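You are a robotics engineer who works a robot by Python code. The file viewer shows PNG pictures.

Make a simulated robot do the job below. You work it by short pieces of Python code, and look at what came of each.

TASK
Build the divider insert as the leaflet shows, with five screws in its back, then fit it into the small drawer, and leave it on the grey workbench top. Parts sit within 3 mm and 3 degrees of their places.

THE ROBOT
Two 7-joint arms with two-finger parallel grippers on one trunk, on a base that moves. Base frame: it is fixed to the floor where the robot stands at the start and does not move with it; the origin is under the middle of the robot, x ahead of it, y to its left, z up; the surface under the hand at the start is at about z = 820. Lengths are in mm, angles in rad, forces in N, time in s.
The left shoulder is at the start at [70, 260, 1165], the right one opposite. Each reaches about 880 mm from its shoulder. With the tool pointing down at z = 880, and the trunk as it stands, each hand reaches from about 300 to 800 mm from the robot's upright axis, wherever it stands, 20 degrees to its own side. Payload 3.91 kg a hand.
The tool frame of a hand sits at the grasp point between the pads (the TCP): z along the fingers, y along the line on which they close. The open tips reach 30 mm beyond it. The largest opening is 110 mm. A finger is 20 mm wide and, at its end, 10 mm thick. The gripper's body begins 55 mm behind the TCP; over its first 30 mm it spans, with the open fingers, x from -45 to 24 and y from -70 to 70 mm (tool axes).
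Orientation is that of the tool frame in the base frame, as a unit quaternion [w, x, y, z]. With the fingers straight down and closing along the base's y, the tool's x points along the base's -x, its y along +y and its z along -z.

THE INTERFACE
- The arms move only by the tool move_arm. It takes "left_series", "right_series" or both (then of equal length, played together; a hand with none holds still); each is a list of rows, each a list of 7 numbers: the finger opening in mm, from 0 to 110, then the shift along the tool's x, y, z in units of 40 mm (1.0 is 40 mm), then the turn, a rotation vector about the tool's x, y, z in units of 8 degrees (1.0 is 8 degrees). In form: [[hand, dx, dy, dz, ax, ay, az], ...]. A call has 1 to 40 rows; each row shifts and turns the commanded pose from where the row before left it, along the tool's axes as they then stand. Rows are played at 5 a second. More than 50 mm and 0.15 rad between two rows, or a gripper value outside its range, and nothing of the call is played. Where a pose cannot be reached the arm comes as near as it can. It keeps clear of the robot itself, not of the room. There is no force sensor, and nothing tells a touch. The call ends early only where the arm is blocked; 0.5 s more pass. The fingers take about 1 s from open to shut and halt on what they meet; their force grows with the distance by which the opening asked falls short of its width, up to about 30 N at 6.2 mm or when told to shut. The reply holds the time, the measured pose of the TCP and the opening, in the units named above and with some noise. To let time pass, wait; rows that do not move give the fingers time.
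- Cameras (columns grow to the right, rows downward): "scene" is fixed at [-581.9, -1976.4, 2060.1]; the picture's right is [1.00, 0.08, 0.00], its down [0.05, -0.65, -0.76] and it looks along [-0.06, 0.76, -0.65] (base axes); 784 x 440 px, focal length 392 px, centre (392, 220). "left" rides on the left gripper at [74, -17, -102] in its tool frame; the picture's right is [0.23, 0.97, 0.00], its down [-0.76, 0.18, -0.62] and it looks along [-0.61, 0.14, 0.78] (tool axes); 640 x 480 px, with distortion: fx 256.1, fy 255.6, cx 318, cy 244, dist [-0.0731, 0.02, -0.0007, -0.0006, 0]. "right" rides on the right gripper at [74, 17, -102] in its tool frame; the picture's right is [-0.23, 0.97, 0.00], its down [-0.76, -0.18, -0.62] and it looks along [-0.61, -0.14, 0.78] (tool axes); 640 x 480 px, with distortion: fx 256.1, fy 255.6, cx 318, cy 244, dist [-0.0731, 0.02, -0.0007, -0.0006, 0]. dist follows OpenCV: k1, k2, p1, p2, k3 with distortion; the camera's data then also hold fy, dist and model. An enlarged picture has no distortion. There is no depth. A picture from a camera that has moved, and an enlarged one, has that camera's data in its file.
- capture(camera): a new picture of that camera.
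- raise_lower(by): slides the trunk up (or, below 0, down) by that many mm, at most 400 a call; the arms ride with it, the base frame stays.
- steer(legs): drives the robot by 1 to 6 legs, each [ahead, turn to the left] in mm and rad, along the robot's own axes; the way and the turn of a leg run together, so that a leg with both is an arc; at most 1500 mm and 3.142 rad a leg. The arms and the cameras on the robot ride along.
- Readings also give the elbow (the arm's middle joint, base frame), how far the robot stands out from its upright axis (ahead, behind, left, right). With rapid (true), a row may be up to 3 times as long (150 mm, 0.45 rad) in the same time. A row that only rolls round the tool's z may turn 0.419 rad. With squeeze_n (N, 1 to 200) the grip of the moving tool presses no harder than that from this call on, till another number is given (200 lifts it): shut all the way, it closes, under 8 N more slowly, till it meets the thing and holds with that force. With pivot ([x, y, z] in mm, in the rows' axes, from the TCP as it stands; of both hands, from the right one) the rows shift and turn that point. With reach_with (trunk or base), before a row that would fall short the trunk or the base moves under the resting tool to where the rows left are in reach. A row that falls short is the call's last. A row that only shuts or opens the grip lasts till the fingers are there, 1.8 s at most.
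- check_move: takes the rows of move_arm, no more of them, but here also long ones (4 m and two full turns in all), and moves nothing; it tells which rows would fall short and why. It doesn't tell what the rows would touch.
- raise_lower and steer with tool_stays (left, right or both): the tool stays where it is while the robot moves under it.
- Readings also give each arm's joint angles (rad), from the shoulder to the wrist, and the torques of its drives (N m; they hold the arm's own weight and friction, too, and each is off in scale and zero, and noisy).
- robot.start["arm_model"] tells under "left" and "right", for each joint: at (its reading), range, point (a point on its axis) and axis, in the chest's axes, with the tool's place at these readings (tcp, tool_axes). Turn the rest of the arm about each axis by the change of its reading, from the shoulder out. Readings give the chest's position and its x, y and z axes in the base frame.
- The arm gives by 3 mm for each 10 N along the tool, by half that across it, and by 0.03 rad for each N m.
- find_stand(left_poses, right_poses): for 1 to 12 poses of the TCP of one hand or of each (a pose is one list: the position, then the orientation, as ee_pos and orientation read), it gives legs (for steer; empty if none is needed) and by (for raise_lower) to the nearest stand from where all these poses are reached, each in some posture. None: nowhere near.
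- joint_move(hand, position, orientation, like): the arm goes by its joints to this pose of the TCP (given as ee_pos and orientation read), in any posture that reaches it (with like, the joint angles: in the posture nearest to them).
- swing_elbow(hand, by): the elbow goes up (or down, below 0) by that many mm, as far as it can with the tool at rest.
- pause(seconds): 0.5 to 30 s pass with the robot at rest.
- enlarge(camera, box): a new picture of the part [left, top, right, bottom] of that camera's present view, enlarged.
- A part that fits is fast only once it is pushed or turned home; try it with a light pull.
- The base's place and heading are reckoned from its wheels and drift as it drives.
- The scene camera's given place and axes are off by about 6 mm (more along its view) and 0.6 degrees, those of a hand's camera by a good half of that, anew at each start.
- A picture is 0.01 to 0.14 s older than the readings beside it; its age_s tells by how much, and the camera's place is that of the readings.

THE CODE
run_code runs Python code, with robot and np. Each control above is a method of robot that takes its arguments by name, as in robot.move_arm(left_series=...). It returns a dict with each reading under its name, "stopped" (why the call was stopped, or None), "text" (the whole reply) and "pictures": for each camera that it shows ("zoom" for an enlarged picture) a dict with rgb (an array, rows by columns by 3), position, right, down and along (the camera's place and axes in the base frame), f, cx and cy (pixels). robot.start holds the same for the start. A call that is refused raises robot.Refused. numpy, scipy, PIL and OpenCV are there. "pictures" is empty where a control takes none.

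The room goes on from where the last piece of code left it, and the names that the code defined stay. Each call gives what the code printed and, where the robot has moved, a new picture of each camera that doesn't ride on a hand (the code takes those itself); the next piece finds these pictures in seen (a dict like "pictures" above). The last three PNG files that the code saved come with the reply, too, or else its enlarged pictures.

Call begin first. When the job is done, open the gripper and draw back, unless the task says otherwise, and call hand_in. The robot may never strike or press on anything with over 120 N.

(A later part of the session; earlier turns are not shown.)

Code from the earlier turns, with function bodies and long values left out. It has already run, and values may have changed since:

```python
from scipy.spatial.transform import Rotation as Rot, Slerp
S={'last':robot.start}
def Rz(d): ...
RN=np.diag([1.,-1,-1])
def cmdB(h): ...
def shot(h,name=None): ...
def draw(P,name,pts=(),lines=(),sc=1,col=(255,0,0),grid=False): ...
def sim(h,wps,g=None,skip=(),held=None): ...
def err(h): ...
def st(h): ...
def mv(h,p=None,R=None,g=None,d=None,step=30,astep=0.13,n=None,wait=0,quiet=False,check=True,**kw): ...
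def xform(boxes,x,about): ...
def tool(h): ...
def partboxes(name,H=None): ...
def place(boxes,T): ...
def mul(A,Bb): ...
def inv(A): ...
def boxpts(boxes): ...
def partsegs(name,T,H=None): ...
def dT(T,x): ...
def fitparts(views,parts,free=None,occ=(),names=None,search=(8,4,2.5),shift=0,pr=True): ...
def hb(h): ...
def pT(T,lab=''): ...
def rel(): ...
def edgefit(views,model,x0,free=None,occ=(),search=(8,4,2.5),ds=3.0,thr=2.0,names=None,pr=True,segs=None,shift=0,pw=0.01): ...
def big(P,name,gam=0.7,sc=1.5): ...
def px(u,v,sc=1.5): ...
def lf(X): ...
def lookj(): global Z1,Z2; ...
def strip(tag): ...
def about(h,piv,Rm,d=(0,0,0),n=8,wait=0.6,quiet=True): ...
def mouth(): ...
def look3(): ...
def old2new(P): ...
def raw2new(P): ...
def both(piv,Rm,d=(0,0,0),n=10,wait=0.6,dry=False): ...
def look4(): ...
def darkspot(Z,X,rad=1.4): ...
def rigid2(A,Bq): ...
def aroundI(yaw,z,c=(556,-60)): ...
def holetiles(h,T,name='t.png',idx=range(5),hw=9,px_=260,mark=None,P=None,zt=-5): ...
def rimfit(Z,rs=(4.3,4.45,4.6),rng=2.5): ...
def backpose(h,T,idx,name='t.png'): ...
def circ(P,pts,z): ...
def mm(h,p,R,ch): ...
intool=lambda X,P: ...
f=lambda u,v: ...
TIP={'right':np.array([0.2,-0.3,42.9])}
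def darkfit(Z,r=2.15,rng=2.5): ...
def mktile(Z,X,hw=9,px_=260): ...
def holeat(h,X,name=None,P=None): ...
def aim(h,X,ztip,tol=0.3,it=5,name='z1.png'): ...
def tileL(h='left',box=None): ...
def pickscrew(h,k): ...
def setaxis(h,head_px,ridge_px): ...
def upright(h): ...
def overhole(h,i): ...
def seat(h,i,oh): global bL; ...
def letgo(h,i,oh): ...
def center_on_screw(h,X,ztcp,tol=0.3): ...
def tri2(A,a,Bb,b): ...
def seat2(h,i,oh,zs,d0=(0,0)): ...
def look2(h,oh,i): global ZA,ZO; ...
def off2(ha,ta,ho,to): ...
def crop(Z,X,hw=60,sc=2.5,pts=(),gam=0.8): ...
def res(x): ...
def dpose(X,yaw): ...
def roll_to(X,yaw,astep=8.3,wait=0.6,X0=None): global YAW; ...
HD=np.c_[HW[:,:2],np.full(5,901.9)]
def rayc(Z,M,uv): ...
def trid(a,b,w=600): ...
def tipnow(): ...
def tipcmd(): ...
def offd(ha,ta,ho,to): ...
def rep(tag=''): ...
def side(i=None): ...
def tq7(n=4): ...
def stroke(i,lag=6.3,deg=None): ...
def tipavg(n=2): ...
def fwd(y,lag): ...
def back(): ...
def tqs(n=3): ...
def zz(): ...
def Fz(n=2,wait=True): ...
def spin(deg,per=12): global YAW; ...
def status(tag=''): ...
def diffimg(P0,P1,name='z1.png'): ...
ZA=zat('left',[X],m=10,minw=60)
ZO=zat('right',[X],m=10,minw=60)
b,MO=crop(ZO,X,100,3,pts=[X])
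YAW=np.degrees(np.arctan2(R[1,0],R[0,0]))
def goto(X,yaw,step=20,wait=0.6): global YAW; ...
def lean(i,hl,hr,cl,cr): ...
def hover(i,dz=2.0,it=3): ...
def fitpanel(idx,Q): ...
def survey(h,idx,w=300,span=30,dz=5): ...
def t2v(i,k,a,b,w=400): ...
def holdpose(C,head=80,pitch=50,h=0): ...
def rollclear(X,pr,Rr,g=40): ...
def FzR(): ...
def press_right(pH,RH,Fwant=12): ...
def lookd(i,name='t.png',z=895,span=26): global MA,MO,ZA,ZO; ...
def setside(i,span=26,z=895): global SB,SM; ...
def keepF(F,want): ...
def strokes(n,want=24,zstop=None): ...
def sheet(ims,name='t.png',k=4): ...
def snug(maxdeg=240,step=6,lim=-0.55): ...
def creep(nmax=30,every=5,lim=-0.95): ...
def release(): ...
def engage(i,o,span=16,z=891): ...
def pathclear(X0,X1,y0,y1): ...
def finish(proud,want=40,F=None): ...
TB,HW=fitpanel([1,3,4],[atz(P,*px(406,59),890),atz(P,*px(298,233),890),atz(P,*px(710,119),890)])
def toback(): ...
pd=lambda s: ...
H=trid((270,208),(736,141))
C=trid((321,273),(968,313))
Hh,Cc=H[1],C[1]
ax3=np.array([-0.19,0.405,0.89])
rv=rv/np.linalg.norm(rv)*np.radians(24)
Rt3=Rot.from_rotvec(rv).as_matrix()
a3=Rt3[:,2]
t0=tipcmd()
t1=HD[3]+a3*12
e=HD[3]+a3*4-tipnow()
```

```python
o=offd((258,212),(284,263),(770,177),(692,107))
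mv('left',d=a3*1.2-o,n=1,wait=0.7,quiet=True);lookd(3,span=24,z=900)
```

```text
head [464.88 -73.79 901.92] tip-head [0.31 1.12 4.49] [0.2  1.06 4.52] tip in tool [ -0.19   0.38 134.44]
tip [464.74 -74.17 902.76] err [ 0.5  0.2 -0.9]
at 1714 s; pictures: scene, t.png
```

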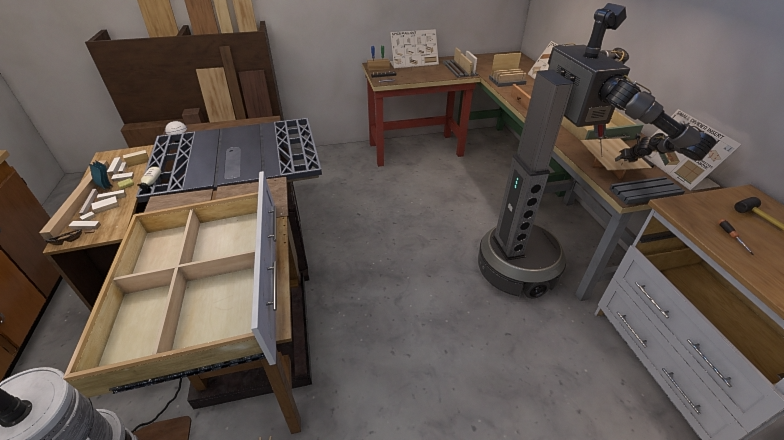

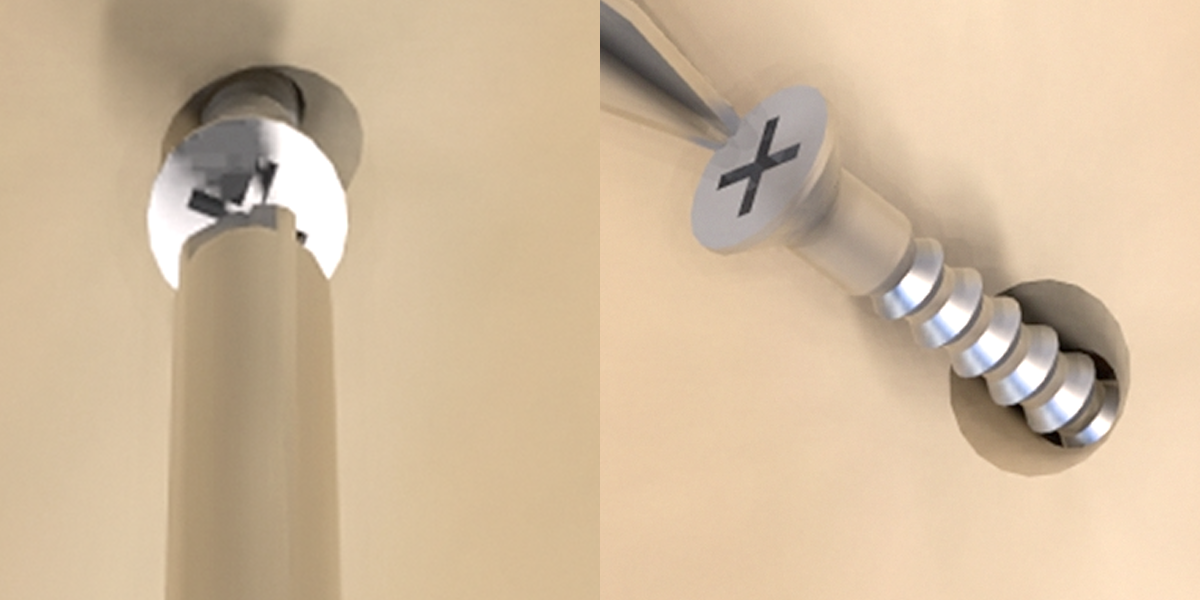

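```python
o=offd((248,219),(254,226),(759,166),(727,140));lat=o-a3*(o@a3);print(lat,o@a3)
setside(3,span=32,z=896);free=tipnow()-tipcmd();mv('left',d=-lat-a3*(o@a3+0.6),n=2,wait=0.6,quiet=True);ims=[side()]
for k in range(2):
    mv('left',d=-a3*2.6,n=3,wait=0.6,quiet=True);ims.append(side());print(tipnow().round(1),(tipnow()-tipcmd()-free).round(1))
Rs=Rot.from_rotvec(-rv/8).as_matrix()
for k in range(4):
    about('left',tipcmd(),Rs,d=[0.34,-0.74,0.1],n=1,wait=0.6);ims.append(side());print(tipnow().round(1),(tipnow()-tipcmd()-free).round(1))
sheet(ims,'t2.png')
```

```text
head [464.58 -74.15 902.24] tip-head [-0.02  0.72  1.26] [-0.21  0.62  1.29] tip in tool [ -0.29   0.36 134.42]
[ 0.13   0.141 -0.032] 1.4323933385047316
[465.1 -75.4 898.7] [-0.3  0.6  0.1]
[464.9 -75.7 898.4] [-1.   1.3  2.2]
[465.4 -76.8 897.6] [-0.8  0.9  1.4]
[464.8 -77.  897.5] [-1.7  1.4  1.1]
[464.9 -77.4 898.3] [-2.   1.8  1.8]
[465.  -77.8 898.5] [-2.2  2.1  1.9]
at 1722 s; pictures: scene, t2.png
```

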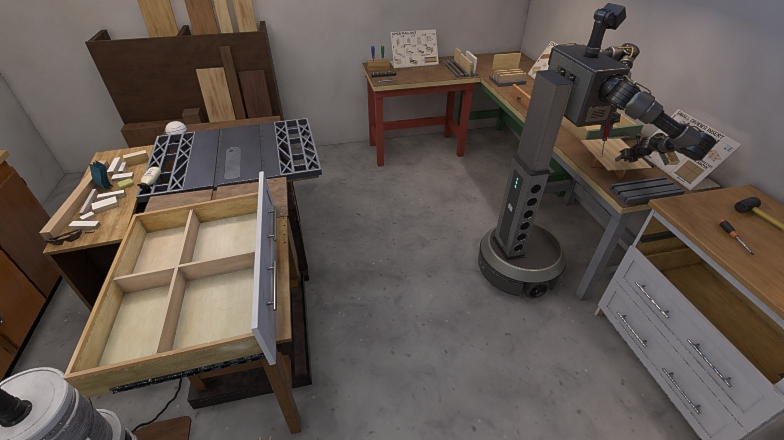

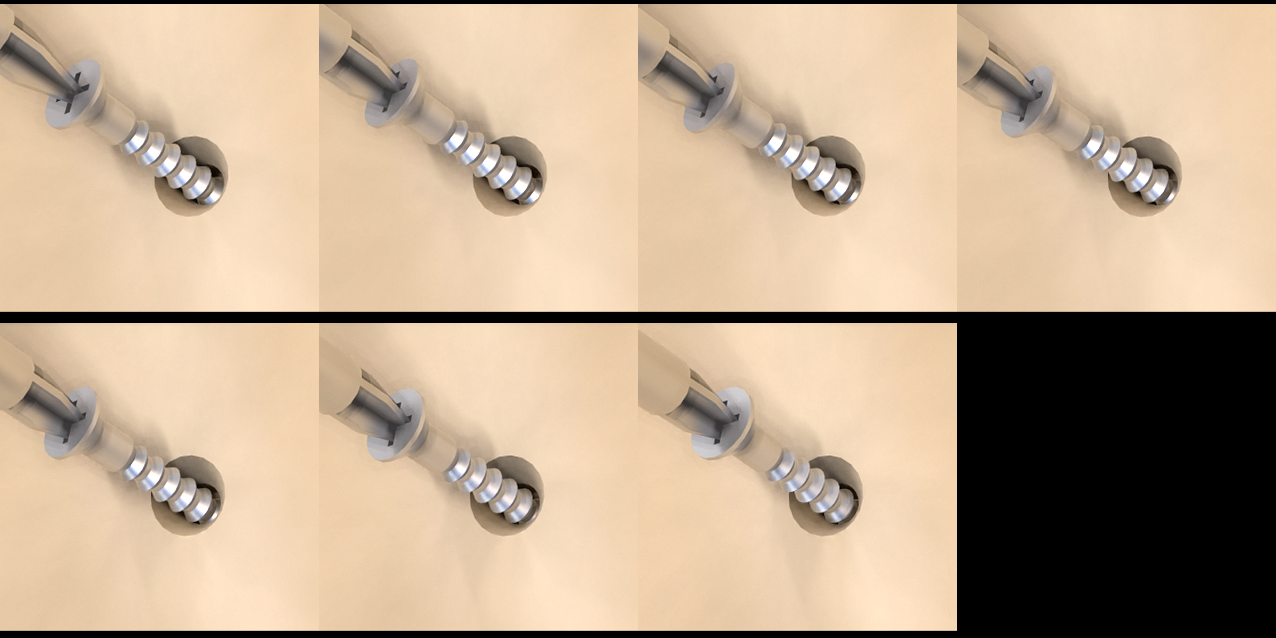

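```python
ims=[]
for k in range(2):
    about('left',tipcmd(),Rs,d=[0.4,-0.74,-0.3],n=1,wait=0.6);ims.append(side());print(tipnow().round(1),(tipnow()-tipcmd()-free).round(1))
sheet(ims,'t2.png');lookd(3,span=26,z=896)
```

```text
[465.7 -78.1 898.4] [-1.9  2.6  2.1]
[465.6 -78.2 900.4] [-2.4  3.3  4.4]
tip [465.62 -78.16 900.36] err [-2.   2.1  4.4]
at 1725 s; pictures: scene, t2.png, t.png
```

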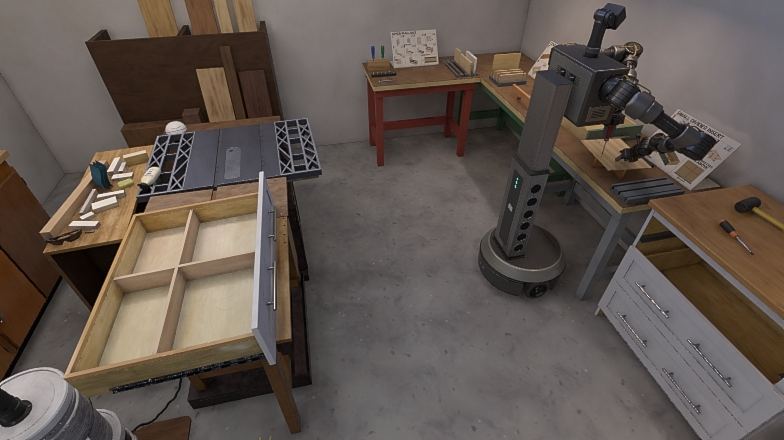

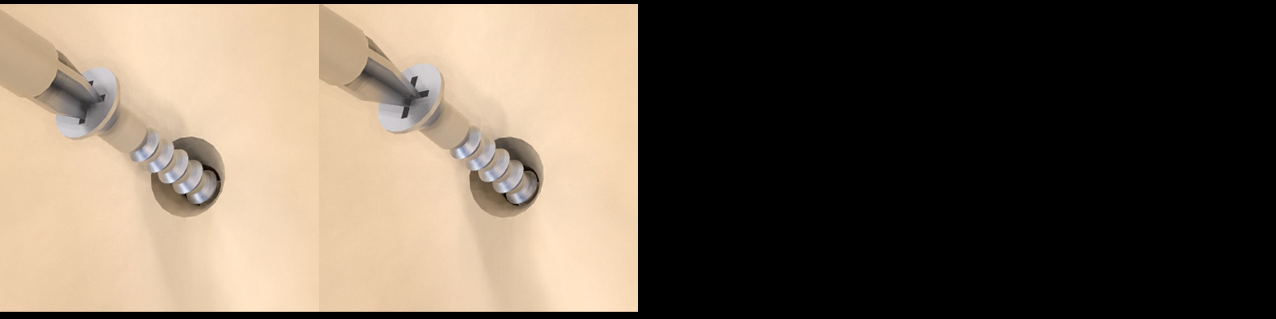

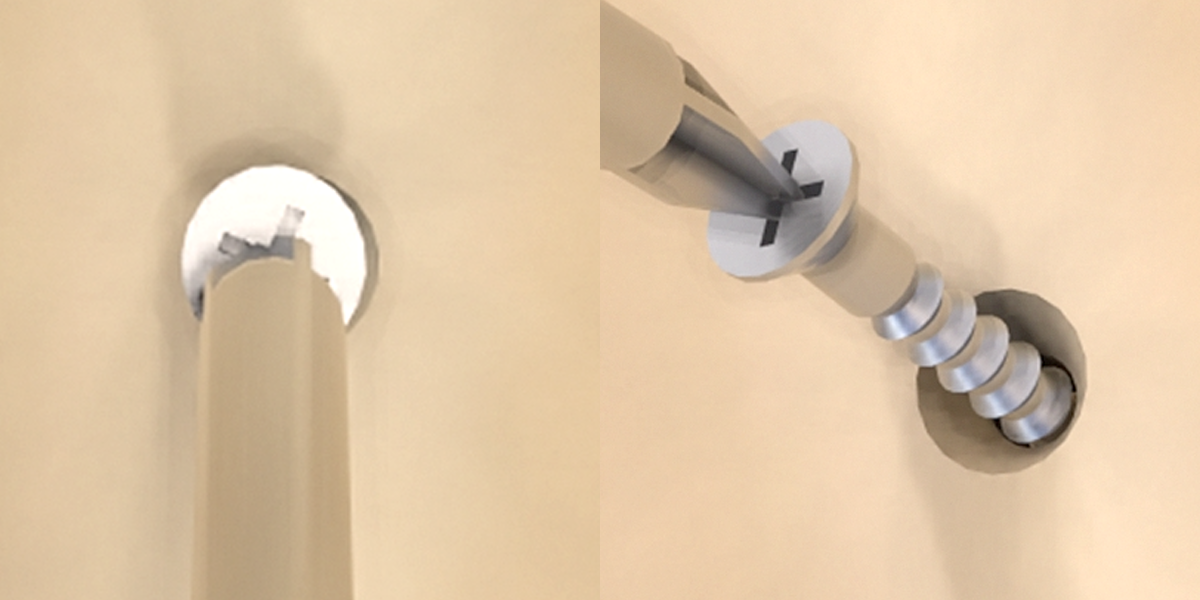

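```python
d=lean(3,(274,260),(780,198),(284,268),(1002,381));st('left');status()
```

```text
head [466.06 -76.58 900.32] hole [467.27 -81.37 889.41] gap [-0.13 -0.07  0.02] head-hole [-1.28  4.75 10.92]
L B [ 458.9  -65.9 1036.1] x [ 0.17  0.98 -0.07] z [ 0.041 -0.081 -0.996] w 29.8 err [-2.   2.1  4.4] [0.81 0.21 0.04] q [ 1.62 -0.1  -1.94  2.17 -1.19 -0.25  2.06]
 yaw 80 tip [465.9 -78.4 900.3] tip-cmd [-1.5  3.3  3.2] F 13.2 tq 0.04 rollerr 0.03
at 1726 s; pictures: scene
```

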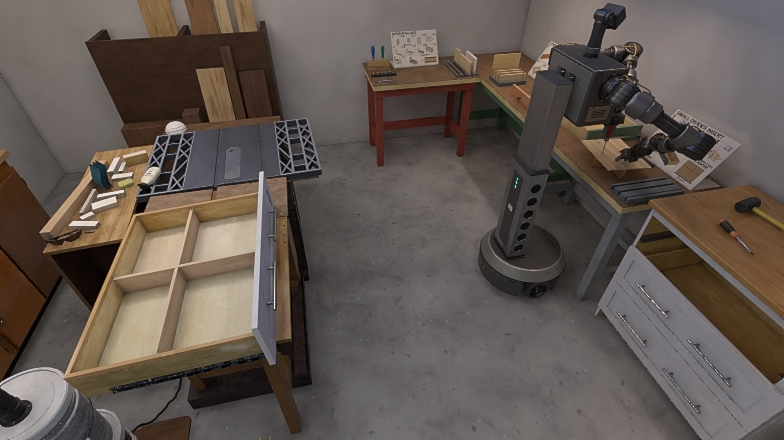

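```python
ims=[side()]
for k in range(3):
    mv('left',d=[0,-0.4,0.8],n=1,wait=0.6,quiet=True);ims.append(side());print(tipnow().round(1),(tipnow()-tipcmd()-free).round(1))
sheet(ims,'t2.png');lookd(3,span=26,z=896)
```

```text
[466.3 -78.4 900.6] [-1.8  3.4  3.8]
[467.5 -79.2 900.6] [-0.6  3.1  3. ]
[467.8 -79.7 900.3] [-0.2  2.9  2. ]
tip [467.83 -79.69 900.34] err [0.9 1.3 1.1]
at 1729 s; pictures: scene, t2.png, t.png
```

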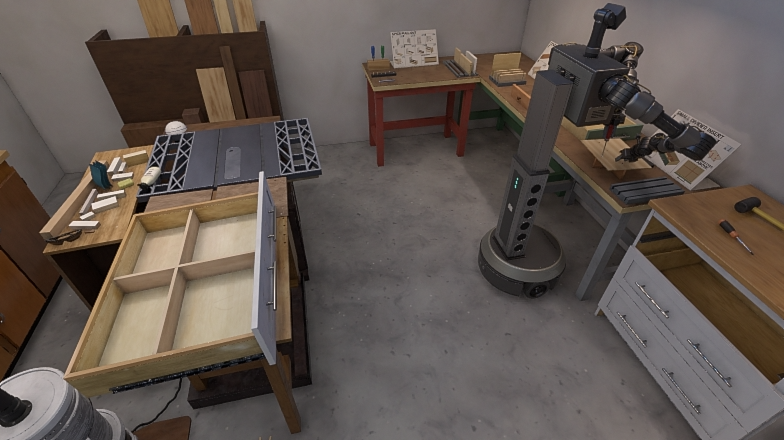

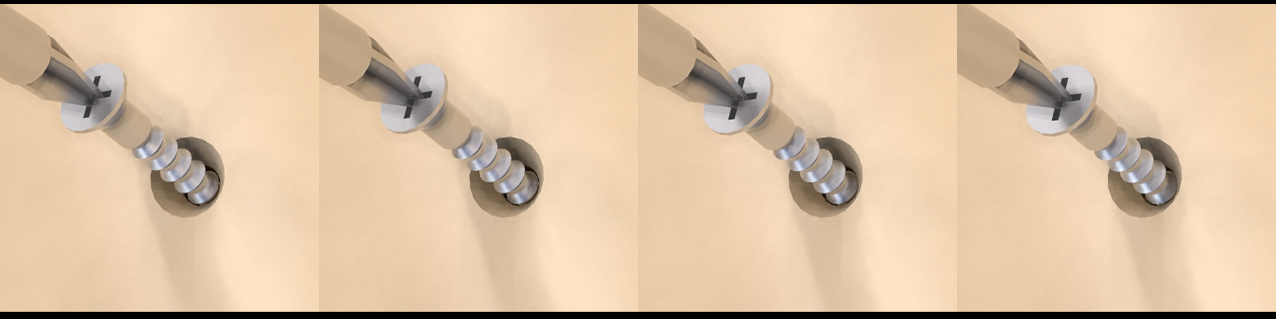

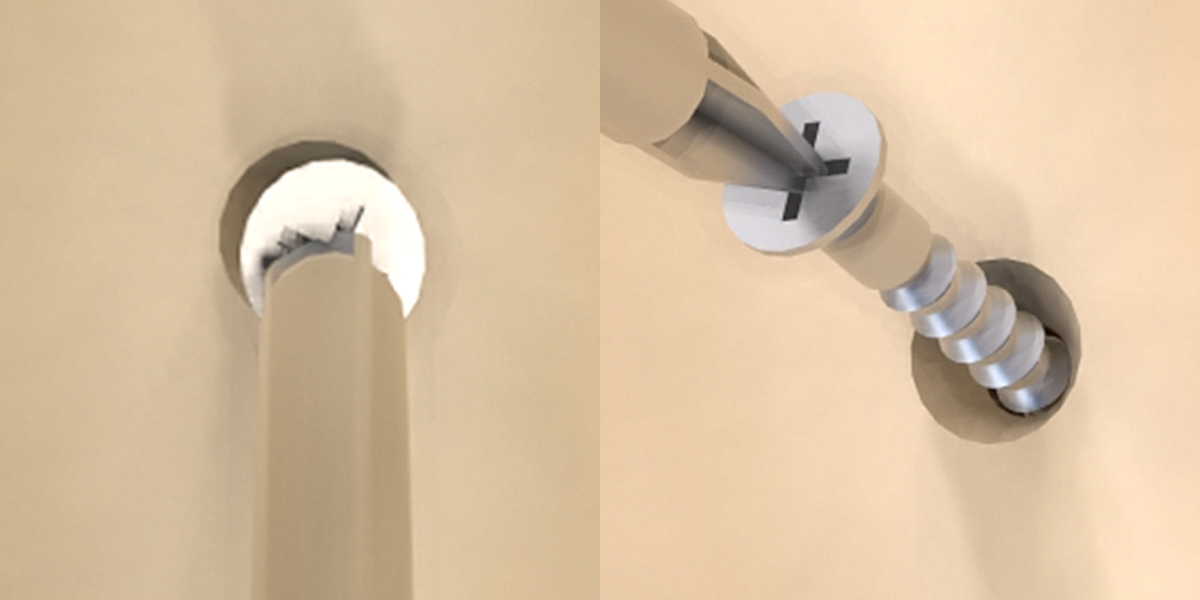

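```python
d=lean(3,(332,254),(802,172),(314,237),(996,351));ims=[side()]
for k in range(3):
    mv('left',d=[-0.2,-0.8,0.3],n=1,wait=0.6,quiet=True);ims.append(side());print(tipnow().round(1),(tipnow()-tipcmd()-free).round(1))
sheet(ims,'t2.png');lookd(3,span=26,z=896)
```

```text
head [468.18 -77.31 900.91] hole [468.12 -81.16 889.68] gap [ 0.63  0.35 -0.1 ] head-hole [ 0.02  3.83 11.24]
[467.6 -80.4 900.5] [-0.2  3.   1.8]
[468.6 -81.4 900.4] [1.  2.9 1.4]
[467.1 -83.8 899.2] [-0.3  1.2 -0.1]
tip [467.13 -83.8  899.18] err [ 0.6 -0.4 -1.4]
at 1732 s; pictures: scene, t2.png, t.png
```

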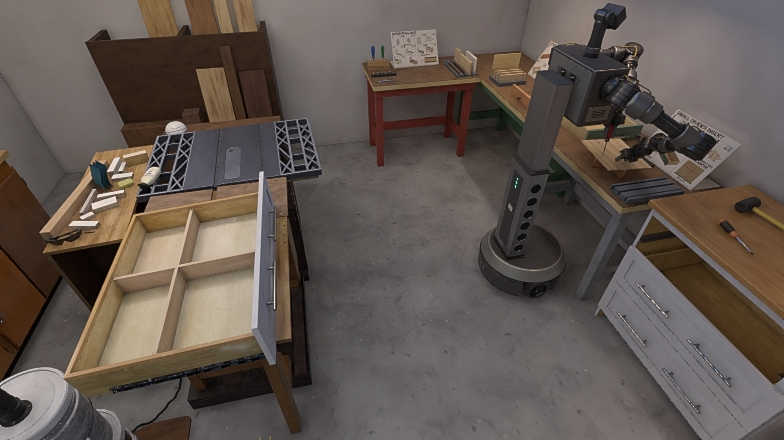

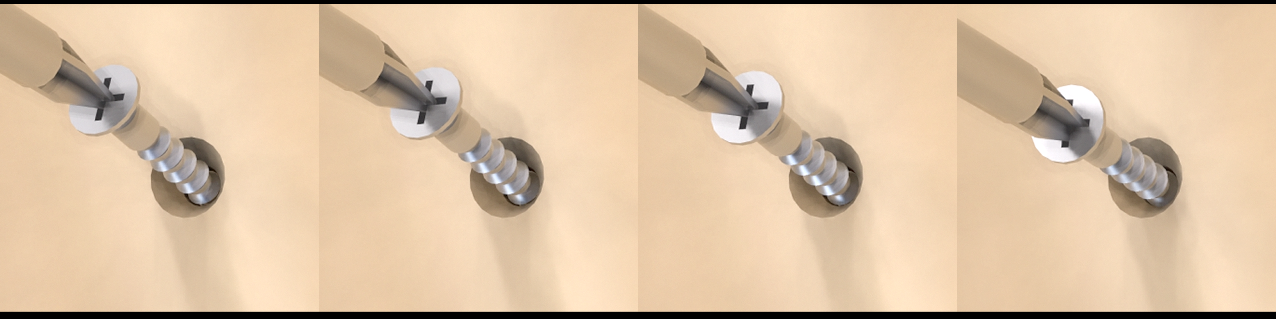

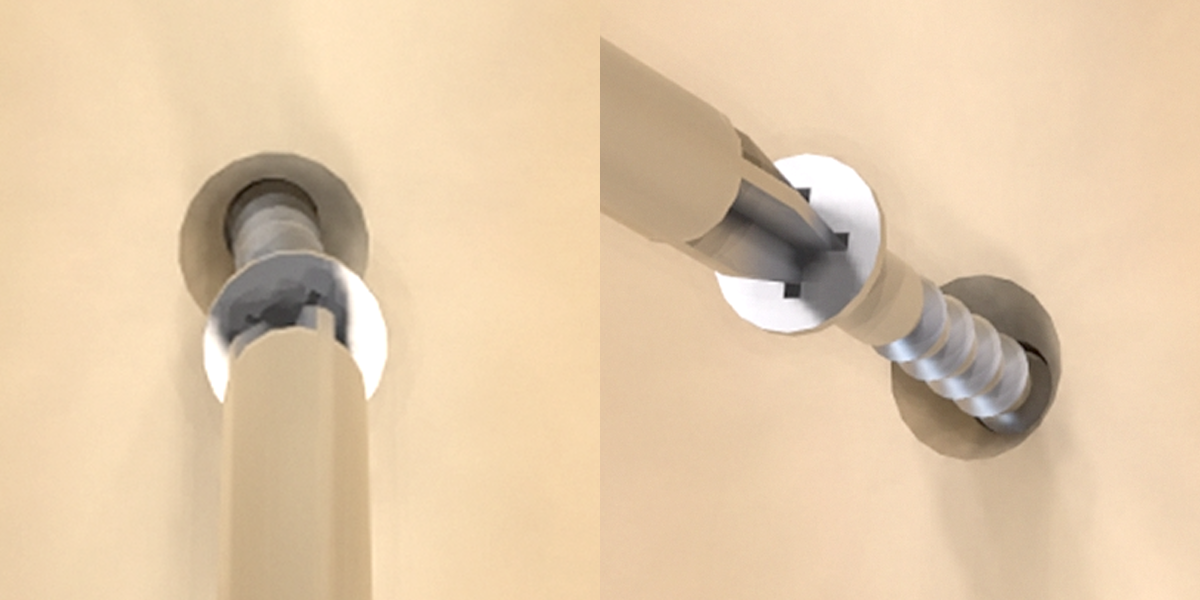

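```python
d=lean(3,(295,347),(798,243),(274,250),(976,367));tp=intool(HD[3]-[0,0,2.5],ZA);print(tp);TIP['left']=np.array([tp[0],tp[1],135.3])
mv('left',d=[0,0,-1.2],n=2,quiet=True)
p,R=cmdB('left');Rrem=(Rz(YAW)@RN)@R.T;print(np.degrees(Rot.from_matrix(Rrem).as_rotvec()))
about('left',tipcmd(),Rrem,d=np.r_[np.array([0.2,-0.5])-d[:2],0],n=3,wait=0.6);status();lookd(3,span=26,z=896)
```

```text
head [467.61 -80.8  901.86] hole [467.28 -81.54 889.74] gap [-0.04 -0.02  0.01] head-hole [ 0.35  0.75 12.12]
[  2.321   0.453 134.982]
[5.432 2.548 0.   ]
 yaw 80 tip [466.8 -81.3 899.1] tip-cmd [-0.3  2.2  0. ] F 7.0 tq -0.04 rollerr 0.11
tip [466.75 -81.31 899.08] err [0.2 1.9 0.2]
at 1735 s; pictures: scene, t.png
```

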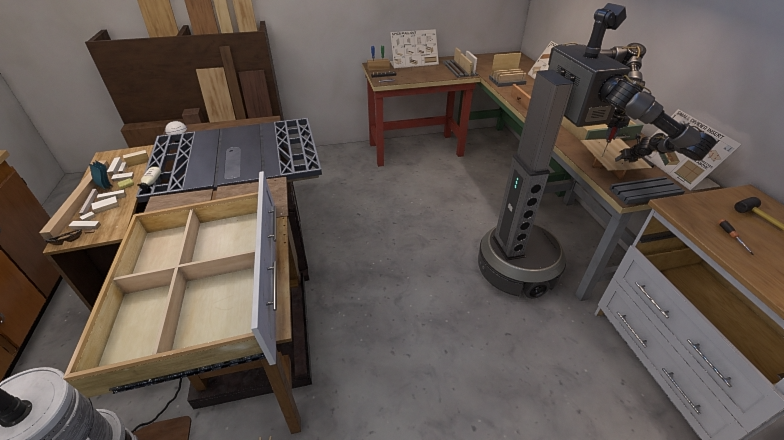

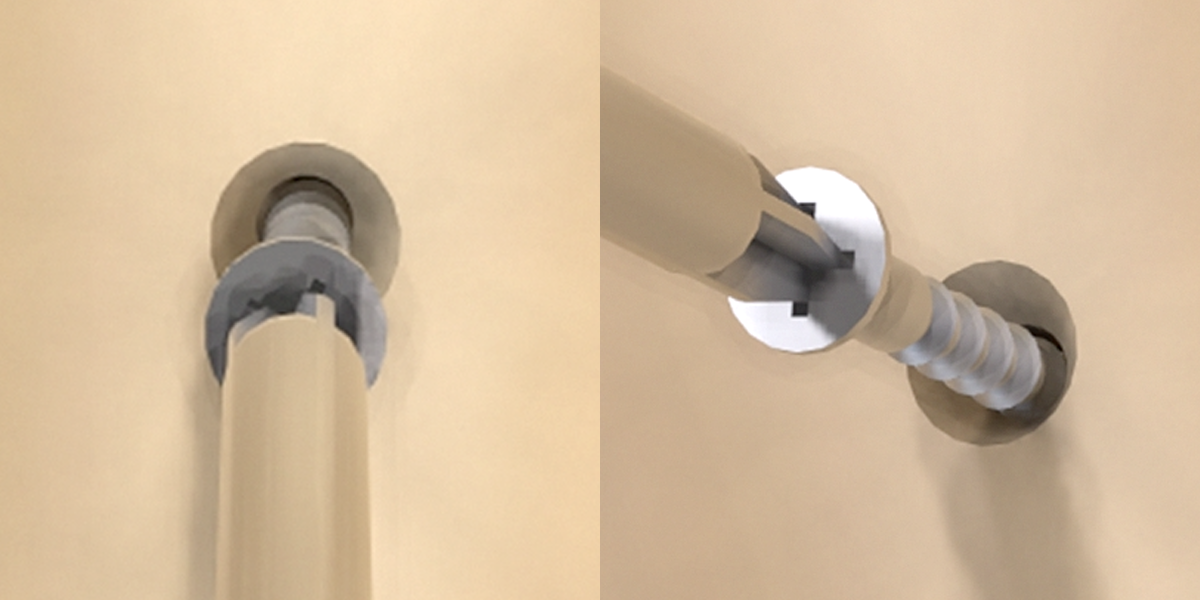

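```python
d=lean(3,(296,334),(804,259),(305,239),(992,353));setside(3,span=30,z=896);ims=[side()]
mv('left',d=[0,0,-1.2],n=2,quiet=True)
for k in range(3):
    spin(80,per=8);status();ims.append(side())
sheet(ims)
```

```text
head [467.07 -81.36 901.37] hole [467.49 -80.98 889.04] gap [ 0.42  0.25 -0.07] head-hole [-0.41 -0.37 12.33]
 yaw 0 tip [465.6 -82.3 899.3] tip-cmd [-1.5  1.2  1.4] F 12.0 tq 0.0 rollerr 0.19
 yaw -80 tip [466.9 -83.  898.8] tip-cmd [-0.1  0.5  1. ] F 11.7 tq 0.0 rollerr 0.12
 yaw -160 tip [467.  -81.9 899.1] tip-cmd [-0.   1.6  1.2] F 10.2 tq -0.06 rollerr 0.14
at 1746 s; pictures: scene, t.png
```

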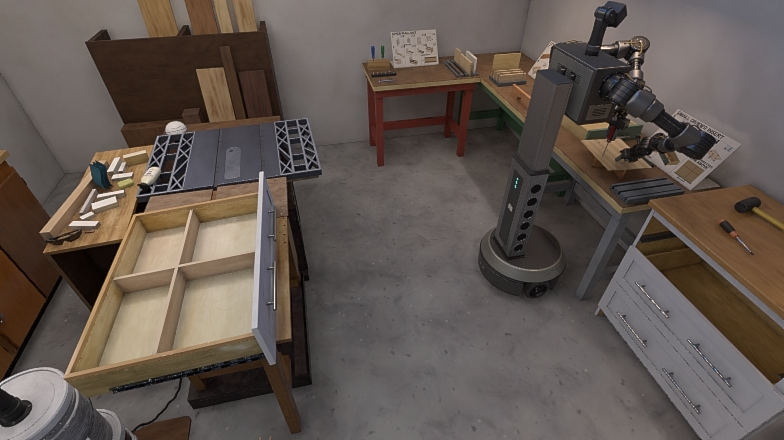

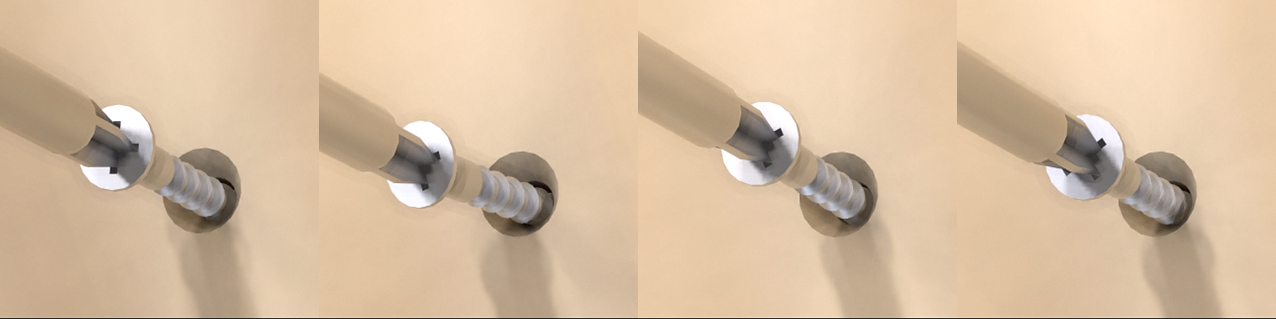

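```python
ims=[side()]+strokes(2,want=22);sheet(ims);st('left')
```

```text
yaw -160 tip [467.1 -82.  899.1] tip-cmd [0.  1.5 1.2] F 9.8 tq -0.05 rollerr 0.14
 yaw -176 tip [467.5 -81.2 897.8] tip-cmd [0.4 2.3 3.2] F 16.3 tq -0.06 rollerr 0.25
 yaw -176 tip [466.7 -82.2 896.3] tip-cmd [-0.4  1.3  3.3] F 18.3 tq -0.14 rollerr 0.48
L B [ 469.9  -84.5 1031.8] x [-1.   -0.09  0.01] z [-0.007  0.011 -1.   ] w 29.3 err [ 0.5 -0.7  3.6] [0.62 0.39 0.48] q [ 1.69 -0.22 -2.09  2.   -1.03 -0.1  -2.47]
at 1769 s; pictures: scene, t.png
```

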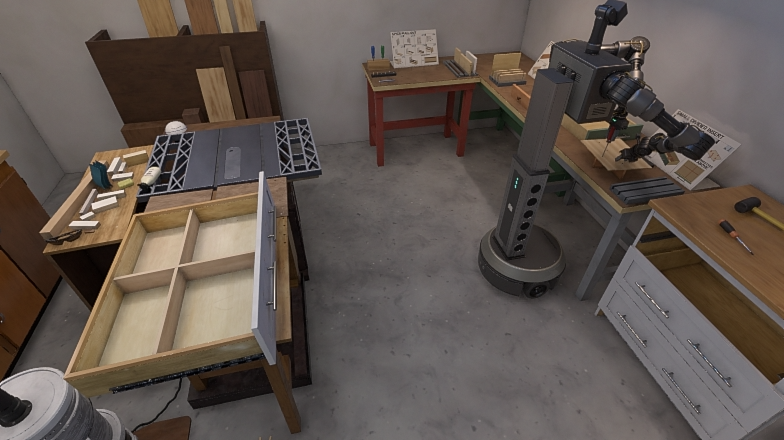

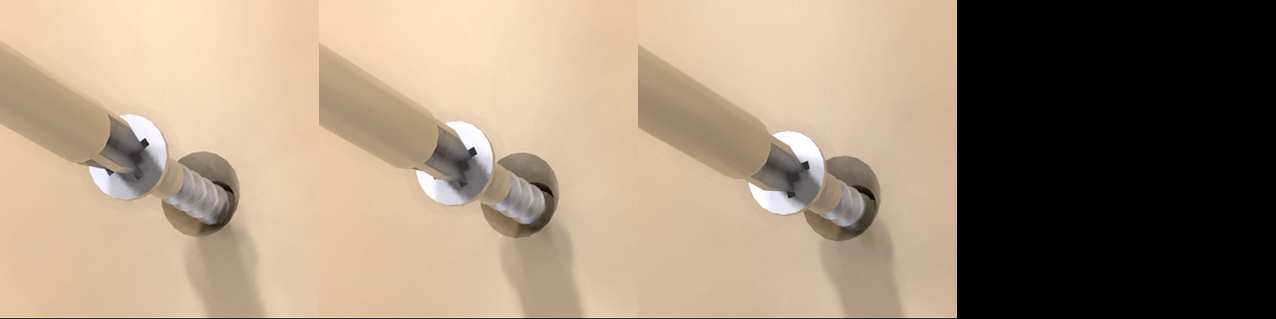

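```python
mv('left',d=[0,0.8,0],n=1,quiet=True);ims=strokes(2,want=30);print(S['last']['left_width']);ims+=strokes(2,want=34);sheet(ims);st('left');lookd(3,'t2.png',z=891,span=18)
```

```text
yaw -176 tip [466.7 -82.2 896.3] tip-cmd [-0.3  0.5  3.3] F 18.1 tq -0.15 rollerr 0.48
 yaw -176 tip [467.5 -81.6 894.5] tip-cmd [0.5 1.2 4.7] F 26.1 tq -0.14 rollerr 0.37
 yaw -176 tip [466.5 -82.1 892.7] tip-cmd [-0.5  0.6  4.2] F 24.8 tq -0.16 rollerr 0.5
28.7
 yaw -176 tip [466.6 -82.  892.7] tip-cmd [-0.5  0.7  4.2] F 24.8 tq -0.2 rollerr 0.5
 yaw -176 tip [466.9 -82.1 892.1] tip-cmd [-0.2  0.6  6.4] F 26.5 tq -0.28 rollerr 0.84
 yaw -176 tip [466.4 -81.9 889.7] tip-cmd [-0.7  0.8  6.2] F 31.5 tq -0.23 rollerr 0.95
L B [ 468.5  -82.3 1025.5] x [-1.   -0.09  0.  ] z [-0.004  0.004 -1.   ] w 28.2 err [-0.9  0.7  6.7] [0.25 0.2  0.95] q [ 1.65 -0.21 -2.09  1.99 -1.04 -0.13 -2.48]
tip [466.37 -81.9  889.69] err [-0.9  0.7  6.7]
at 1816 s; pictures: scene, t.png, t2.png
```

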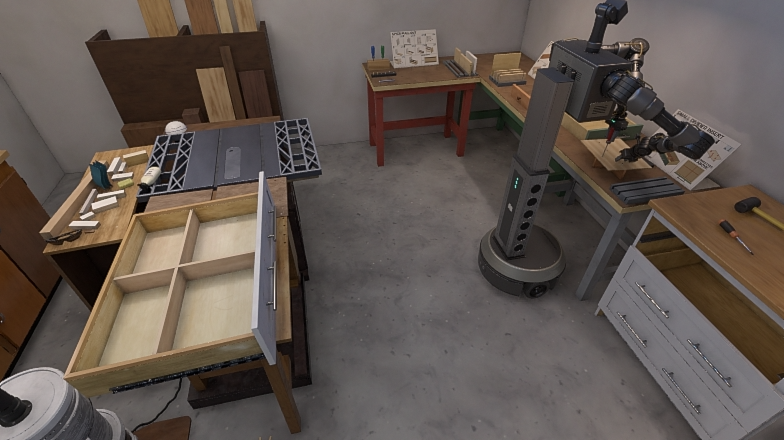

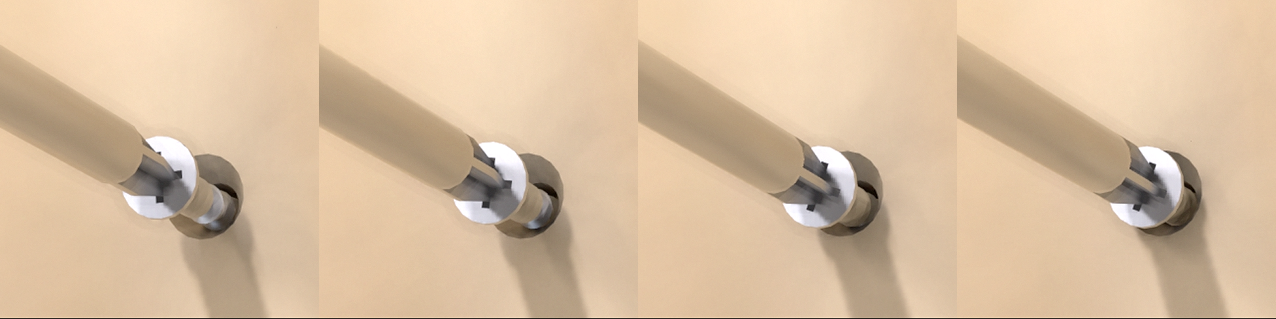

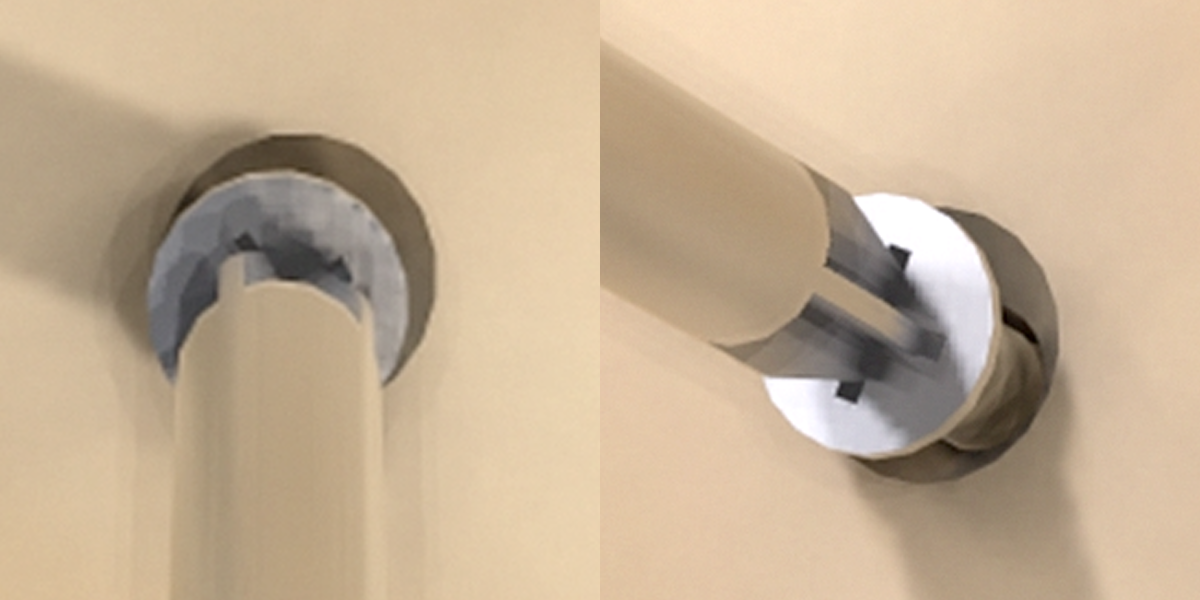

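```python
d=lean(3,(278,308),(874,323),(297,276),(932,345))
def creep(nmax=40,every=8):
    ims=[side()];log=[];q=0;tot=0;ok=False
    for k in range(nmax):
        step=6 if q>-0.55 else 3.2
        if YAW-step<-178: toback()
        spin(step,per=step);tot+=step;q=S['last']['left_joint torques'][6]
        if q<-0.45: q=Fz(3)[1]
        log.append(round(float(q),2));ok=q<-0.95 or (len(log)>=3 and max(log[-3:])<-0.6 and q<-0.75)
        if k%every==every-1 or ok: ims.append(side())
        if ok: break
    print('turned',round(tot),log,'w',S['last']['left_width']);status();sheet(ims);return ok
setside(3,span=18,z=891);finish(d[2],want=39);creep(45)
```

```text
head [467.47 -81.7  892.53] hole [467.36 -81.09 889.29] gap [0.28 0.45 0.13] head-hole [ 0.11 -0.6   3.24]
bulk 480
  q -0.32
  q -0.22
  q -0.28
  q -0.34
  q -0.46
 yaw -80 tip [466.6 -82.4 888.4] tip-cmd [-0.4  0.4  7.5] F 31.5 tq -0.34 rollerr 0.79
turned 242 [-0.23, -0.29, -0.37, -0.37, -0.3, -0.49, -0.65, -0.69, -0.68, -0.67, -0.73, -0.66, -0.37, -0.61, -0.57, -0.56, -0.57, -0.49, -0.53, -0.48, -0.44, -0.01, -0.36, -0.33, -0.42, -0.35, -0.38, -0.29, -0.35, -0.26, -0.35, -0.45, -0.4, -0.4, -0.31, -0.33, -0.43, -0.43, -0.39, -0.34, -0.37, -0.28, -0.28, -0.3, -0.43] w 26.9
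 yaw -34 tip [465.4 -81.  887. ] tip-cmd [-1.7  1.8  6.2] F 30.2 tq -0.42 rollerr 1.07
at 1905 s; pictures: scene, t.png
```

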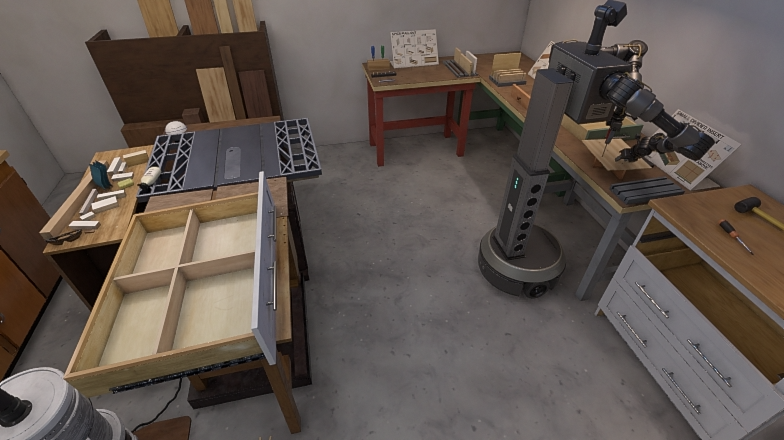

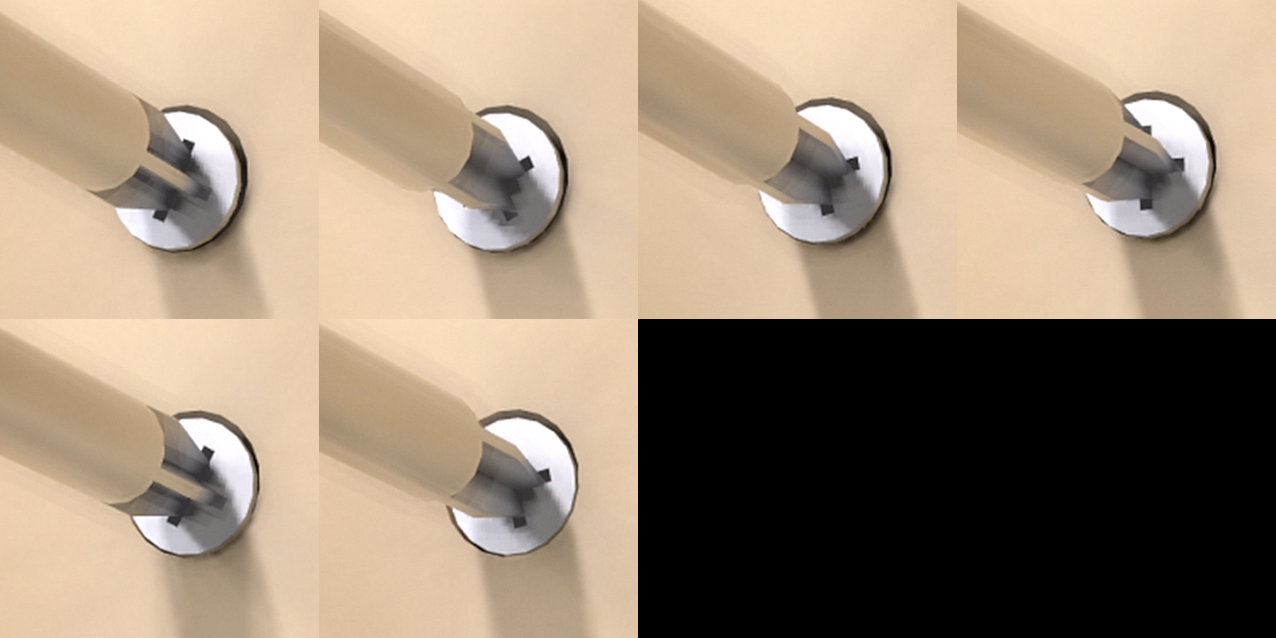

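```python
lookd(3,z=890,span=14)
```

```text
tip [465.41 -80.97 887.04] err [-1.5  0.4  6.1]
at 1905 s; pictures: t.png
```

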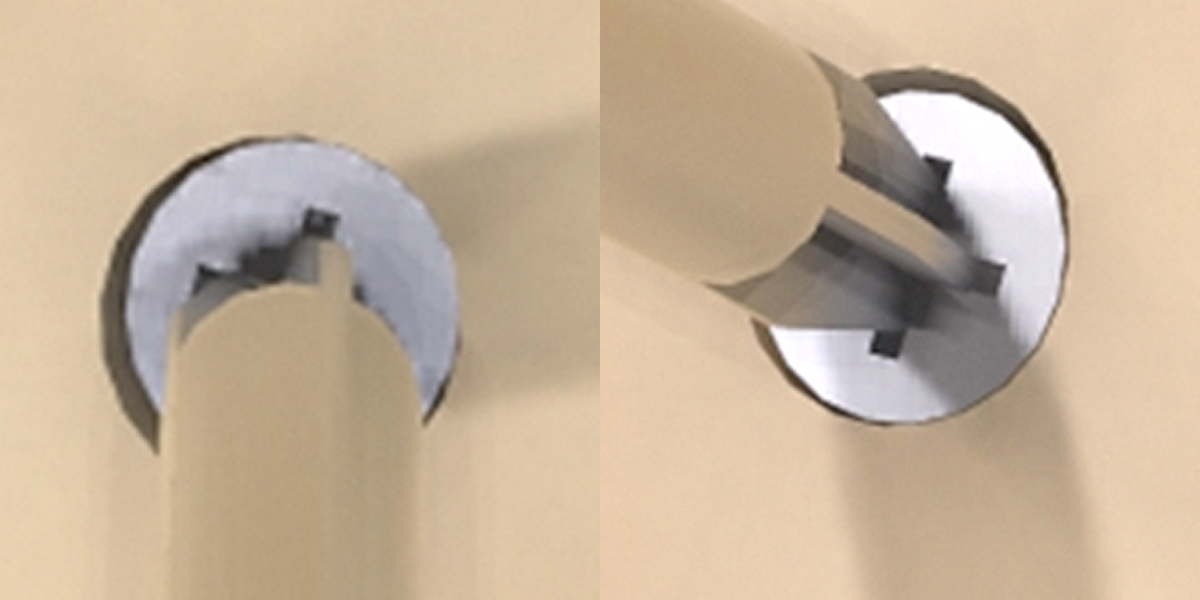

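```python
d=lean(3,(292,312),(911,257),(281,320),(907,248));mv('left',d=[0,0,-1.6],n=2,quiet=True);creep(10,every=3)
```

```text
head [467.4  -80.91 890.78] hole [467.27 -80.59 890.63] gap [-0.83 -0.32  0.22] head-hole [ 0.11 -0.32  0.15]
turned 52 [-0.33, -0.27, -0.32, -0.32, -0.26, -0.33, -0.63, -0.74, -0.63, -0.86] w 27.0
 yaw -85 tip [467.4 -82.1 887. ] tip-cmd [0.4 0.6 7.8] F 35.7 tq -0.76 rollerr 1.4
at 1920 s; pictures: scene, t.png
```

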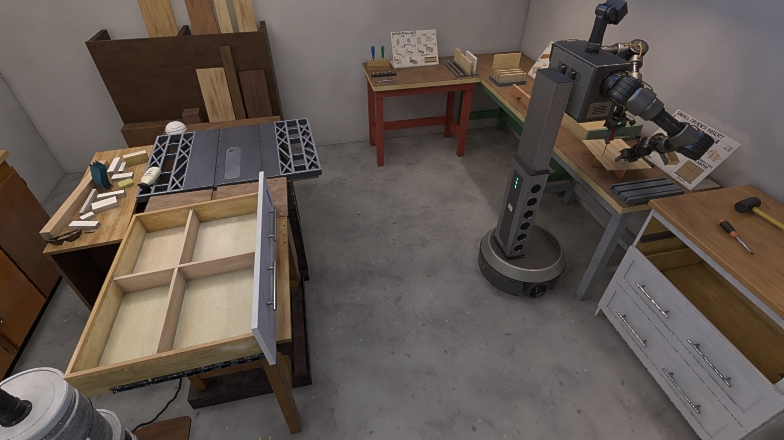

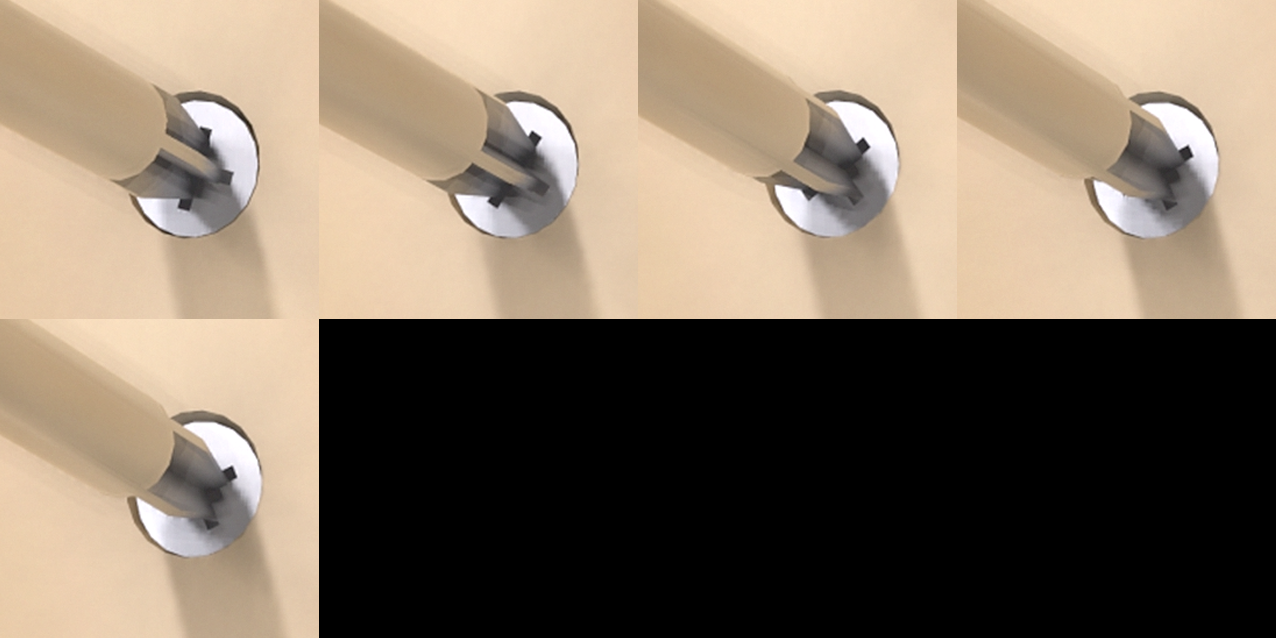

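```python
spin(3.2,per=3.2);print(Fz(3),S['last']['left_width']);release();lookd(3,z=890,span=16);st('left')
```

```text
(np.float64(34.36867896405965), np.float64(-0.8366666666666666)) 27.0
tip [467.44 -82.06 907.71] err [ 0.9  0.2 -1.4]
L B [ 467.9  -80.2 1043.5] x [ 0.24 -0.97 -0.  ] z [-0.001  0.004 -1.   ] w 27.0 err [ 0.9  0.2 -1.4] [0.25 0.07 0.11] q [ 1.66 -0.19 -2.03  2.04 -1.1  -0.12 -0.73]
at 1926 s; pictures: scene, t.png
```

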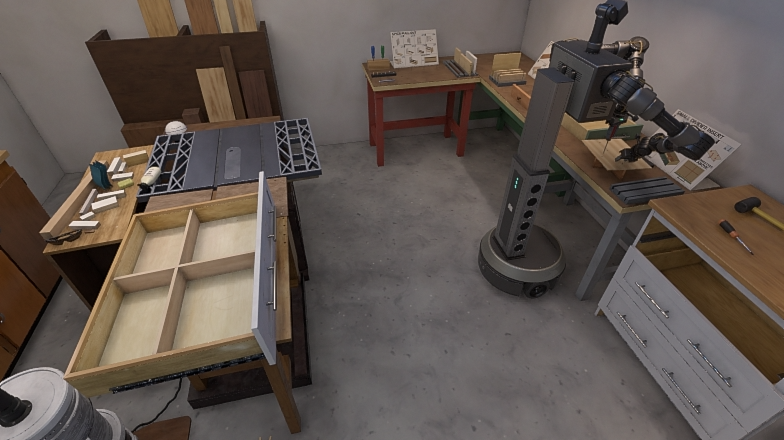

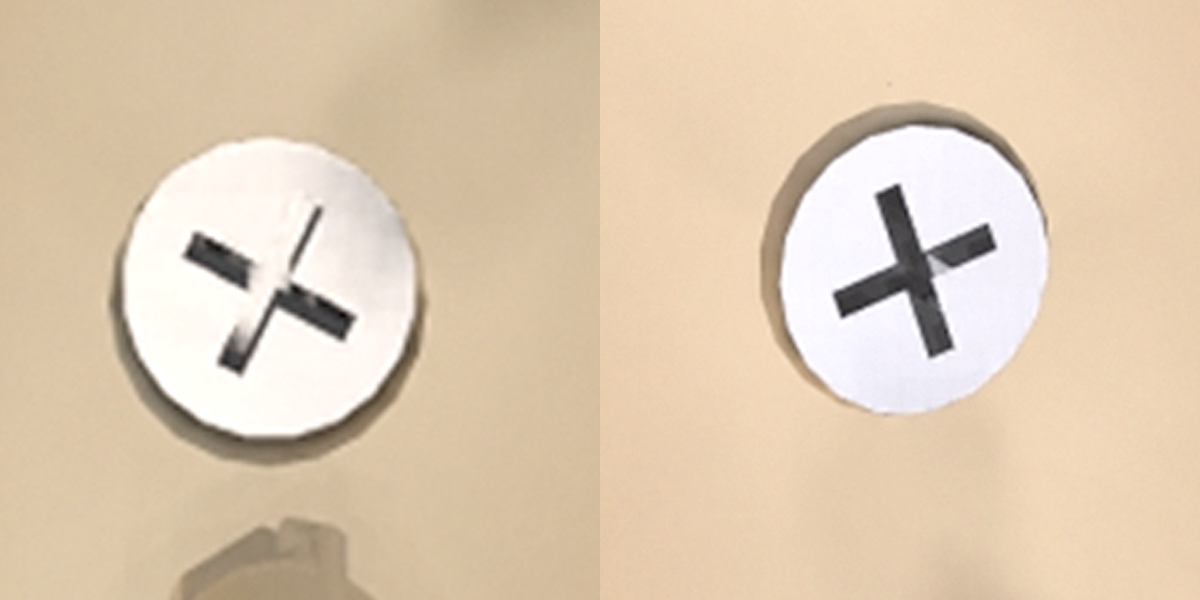

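```python
d=lean(3,(269,286),(915,271),(268,301),(904,259))
p,R=tool('left');X=p+R@TIP['left'];lookd(3,'t2.png',z=905,span=20)
goto(np.r_[HW[3][:2],935],YAW,wait=0);goto([480,0,940],30,wait=0)
mv('right',d=[0,0,8],n=4,quiet=True);mv('right',d=[0,0,35],step=10,quiet=True)
P=shot('right');draw(P,'z1.png',pts=list(HW),sc=1.5,col=(0,255,0))
pH,RH=holdpose([514,-210],head=82,pitch=30);print(pH,rollclear(HW[0],pH,RH,g=64))
sim('right',[(pH+[0,-10,50],RH),(pH,RH)],g=64,skip=('back','long','cross'))
```

```text
head [468.31 -80.81 891.03] hole [468.18 -80.5  891.18] gap [-0.14 -0.15 -0.02] head-hole [ 0.12 -0.32 -0.15]
tip [467.44 -82.06 907.71] err [ 0.9  0.2 -1.4]
[ 511.131 -230.414  912.294] 38.4
[ 511. -240.  962.] hand (40.8, 'screws') arm (79.8, 'chest') load  other 114 q [ 0.89  1.02 -1.79  1.99 -0.13  0.13 -2.42] e 0
[ 511. -230.  912.] hand (30.2, 'screws') arm (53.1, 'chest') load  other 210 q [ 0.82  0.93 -1.81  1.84 -0.07  0.17 -2.47] e 0
every row is in reach
at 1933 s; pictures: scene, t2.png, z1.png
```

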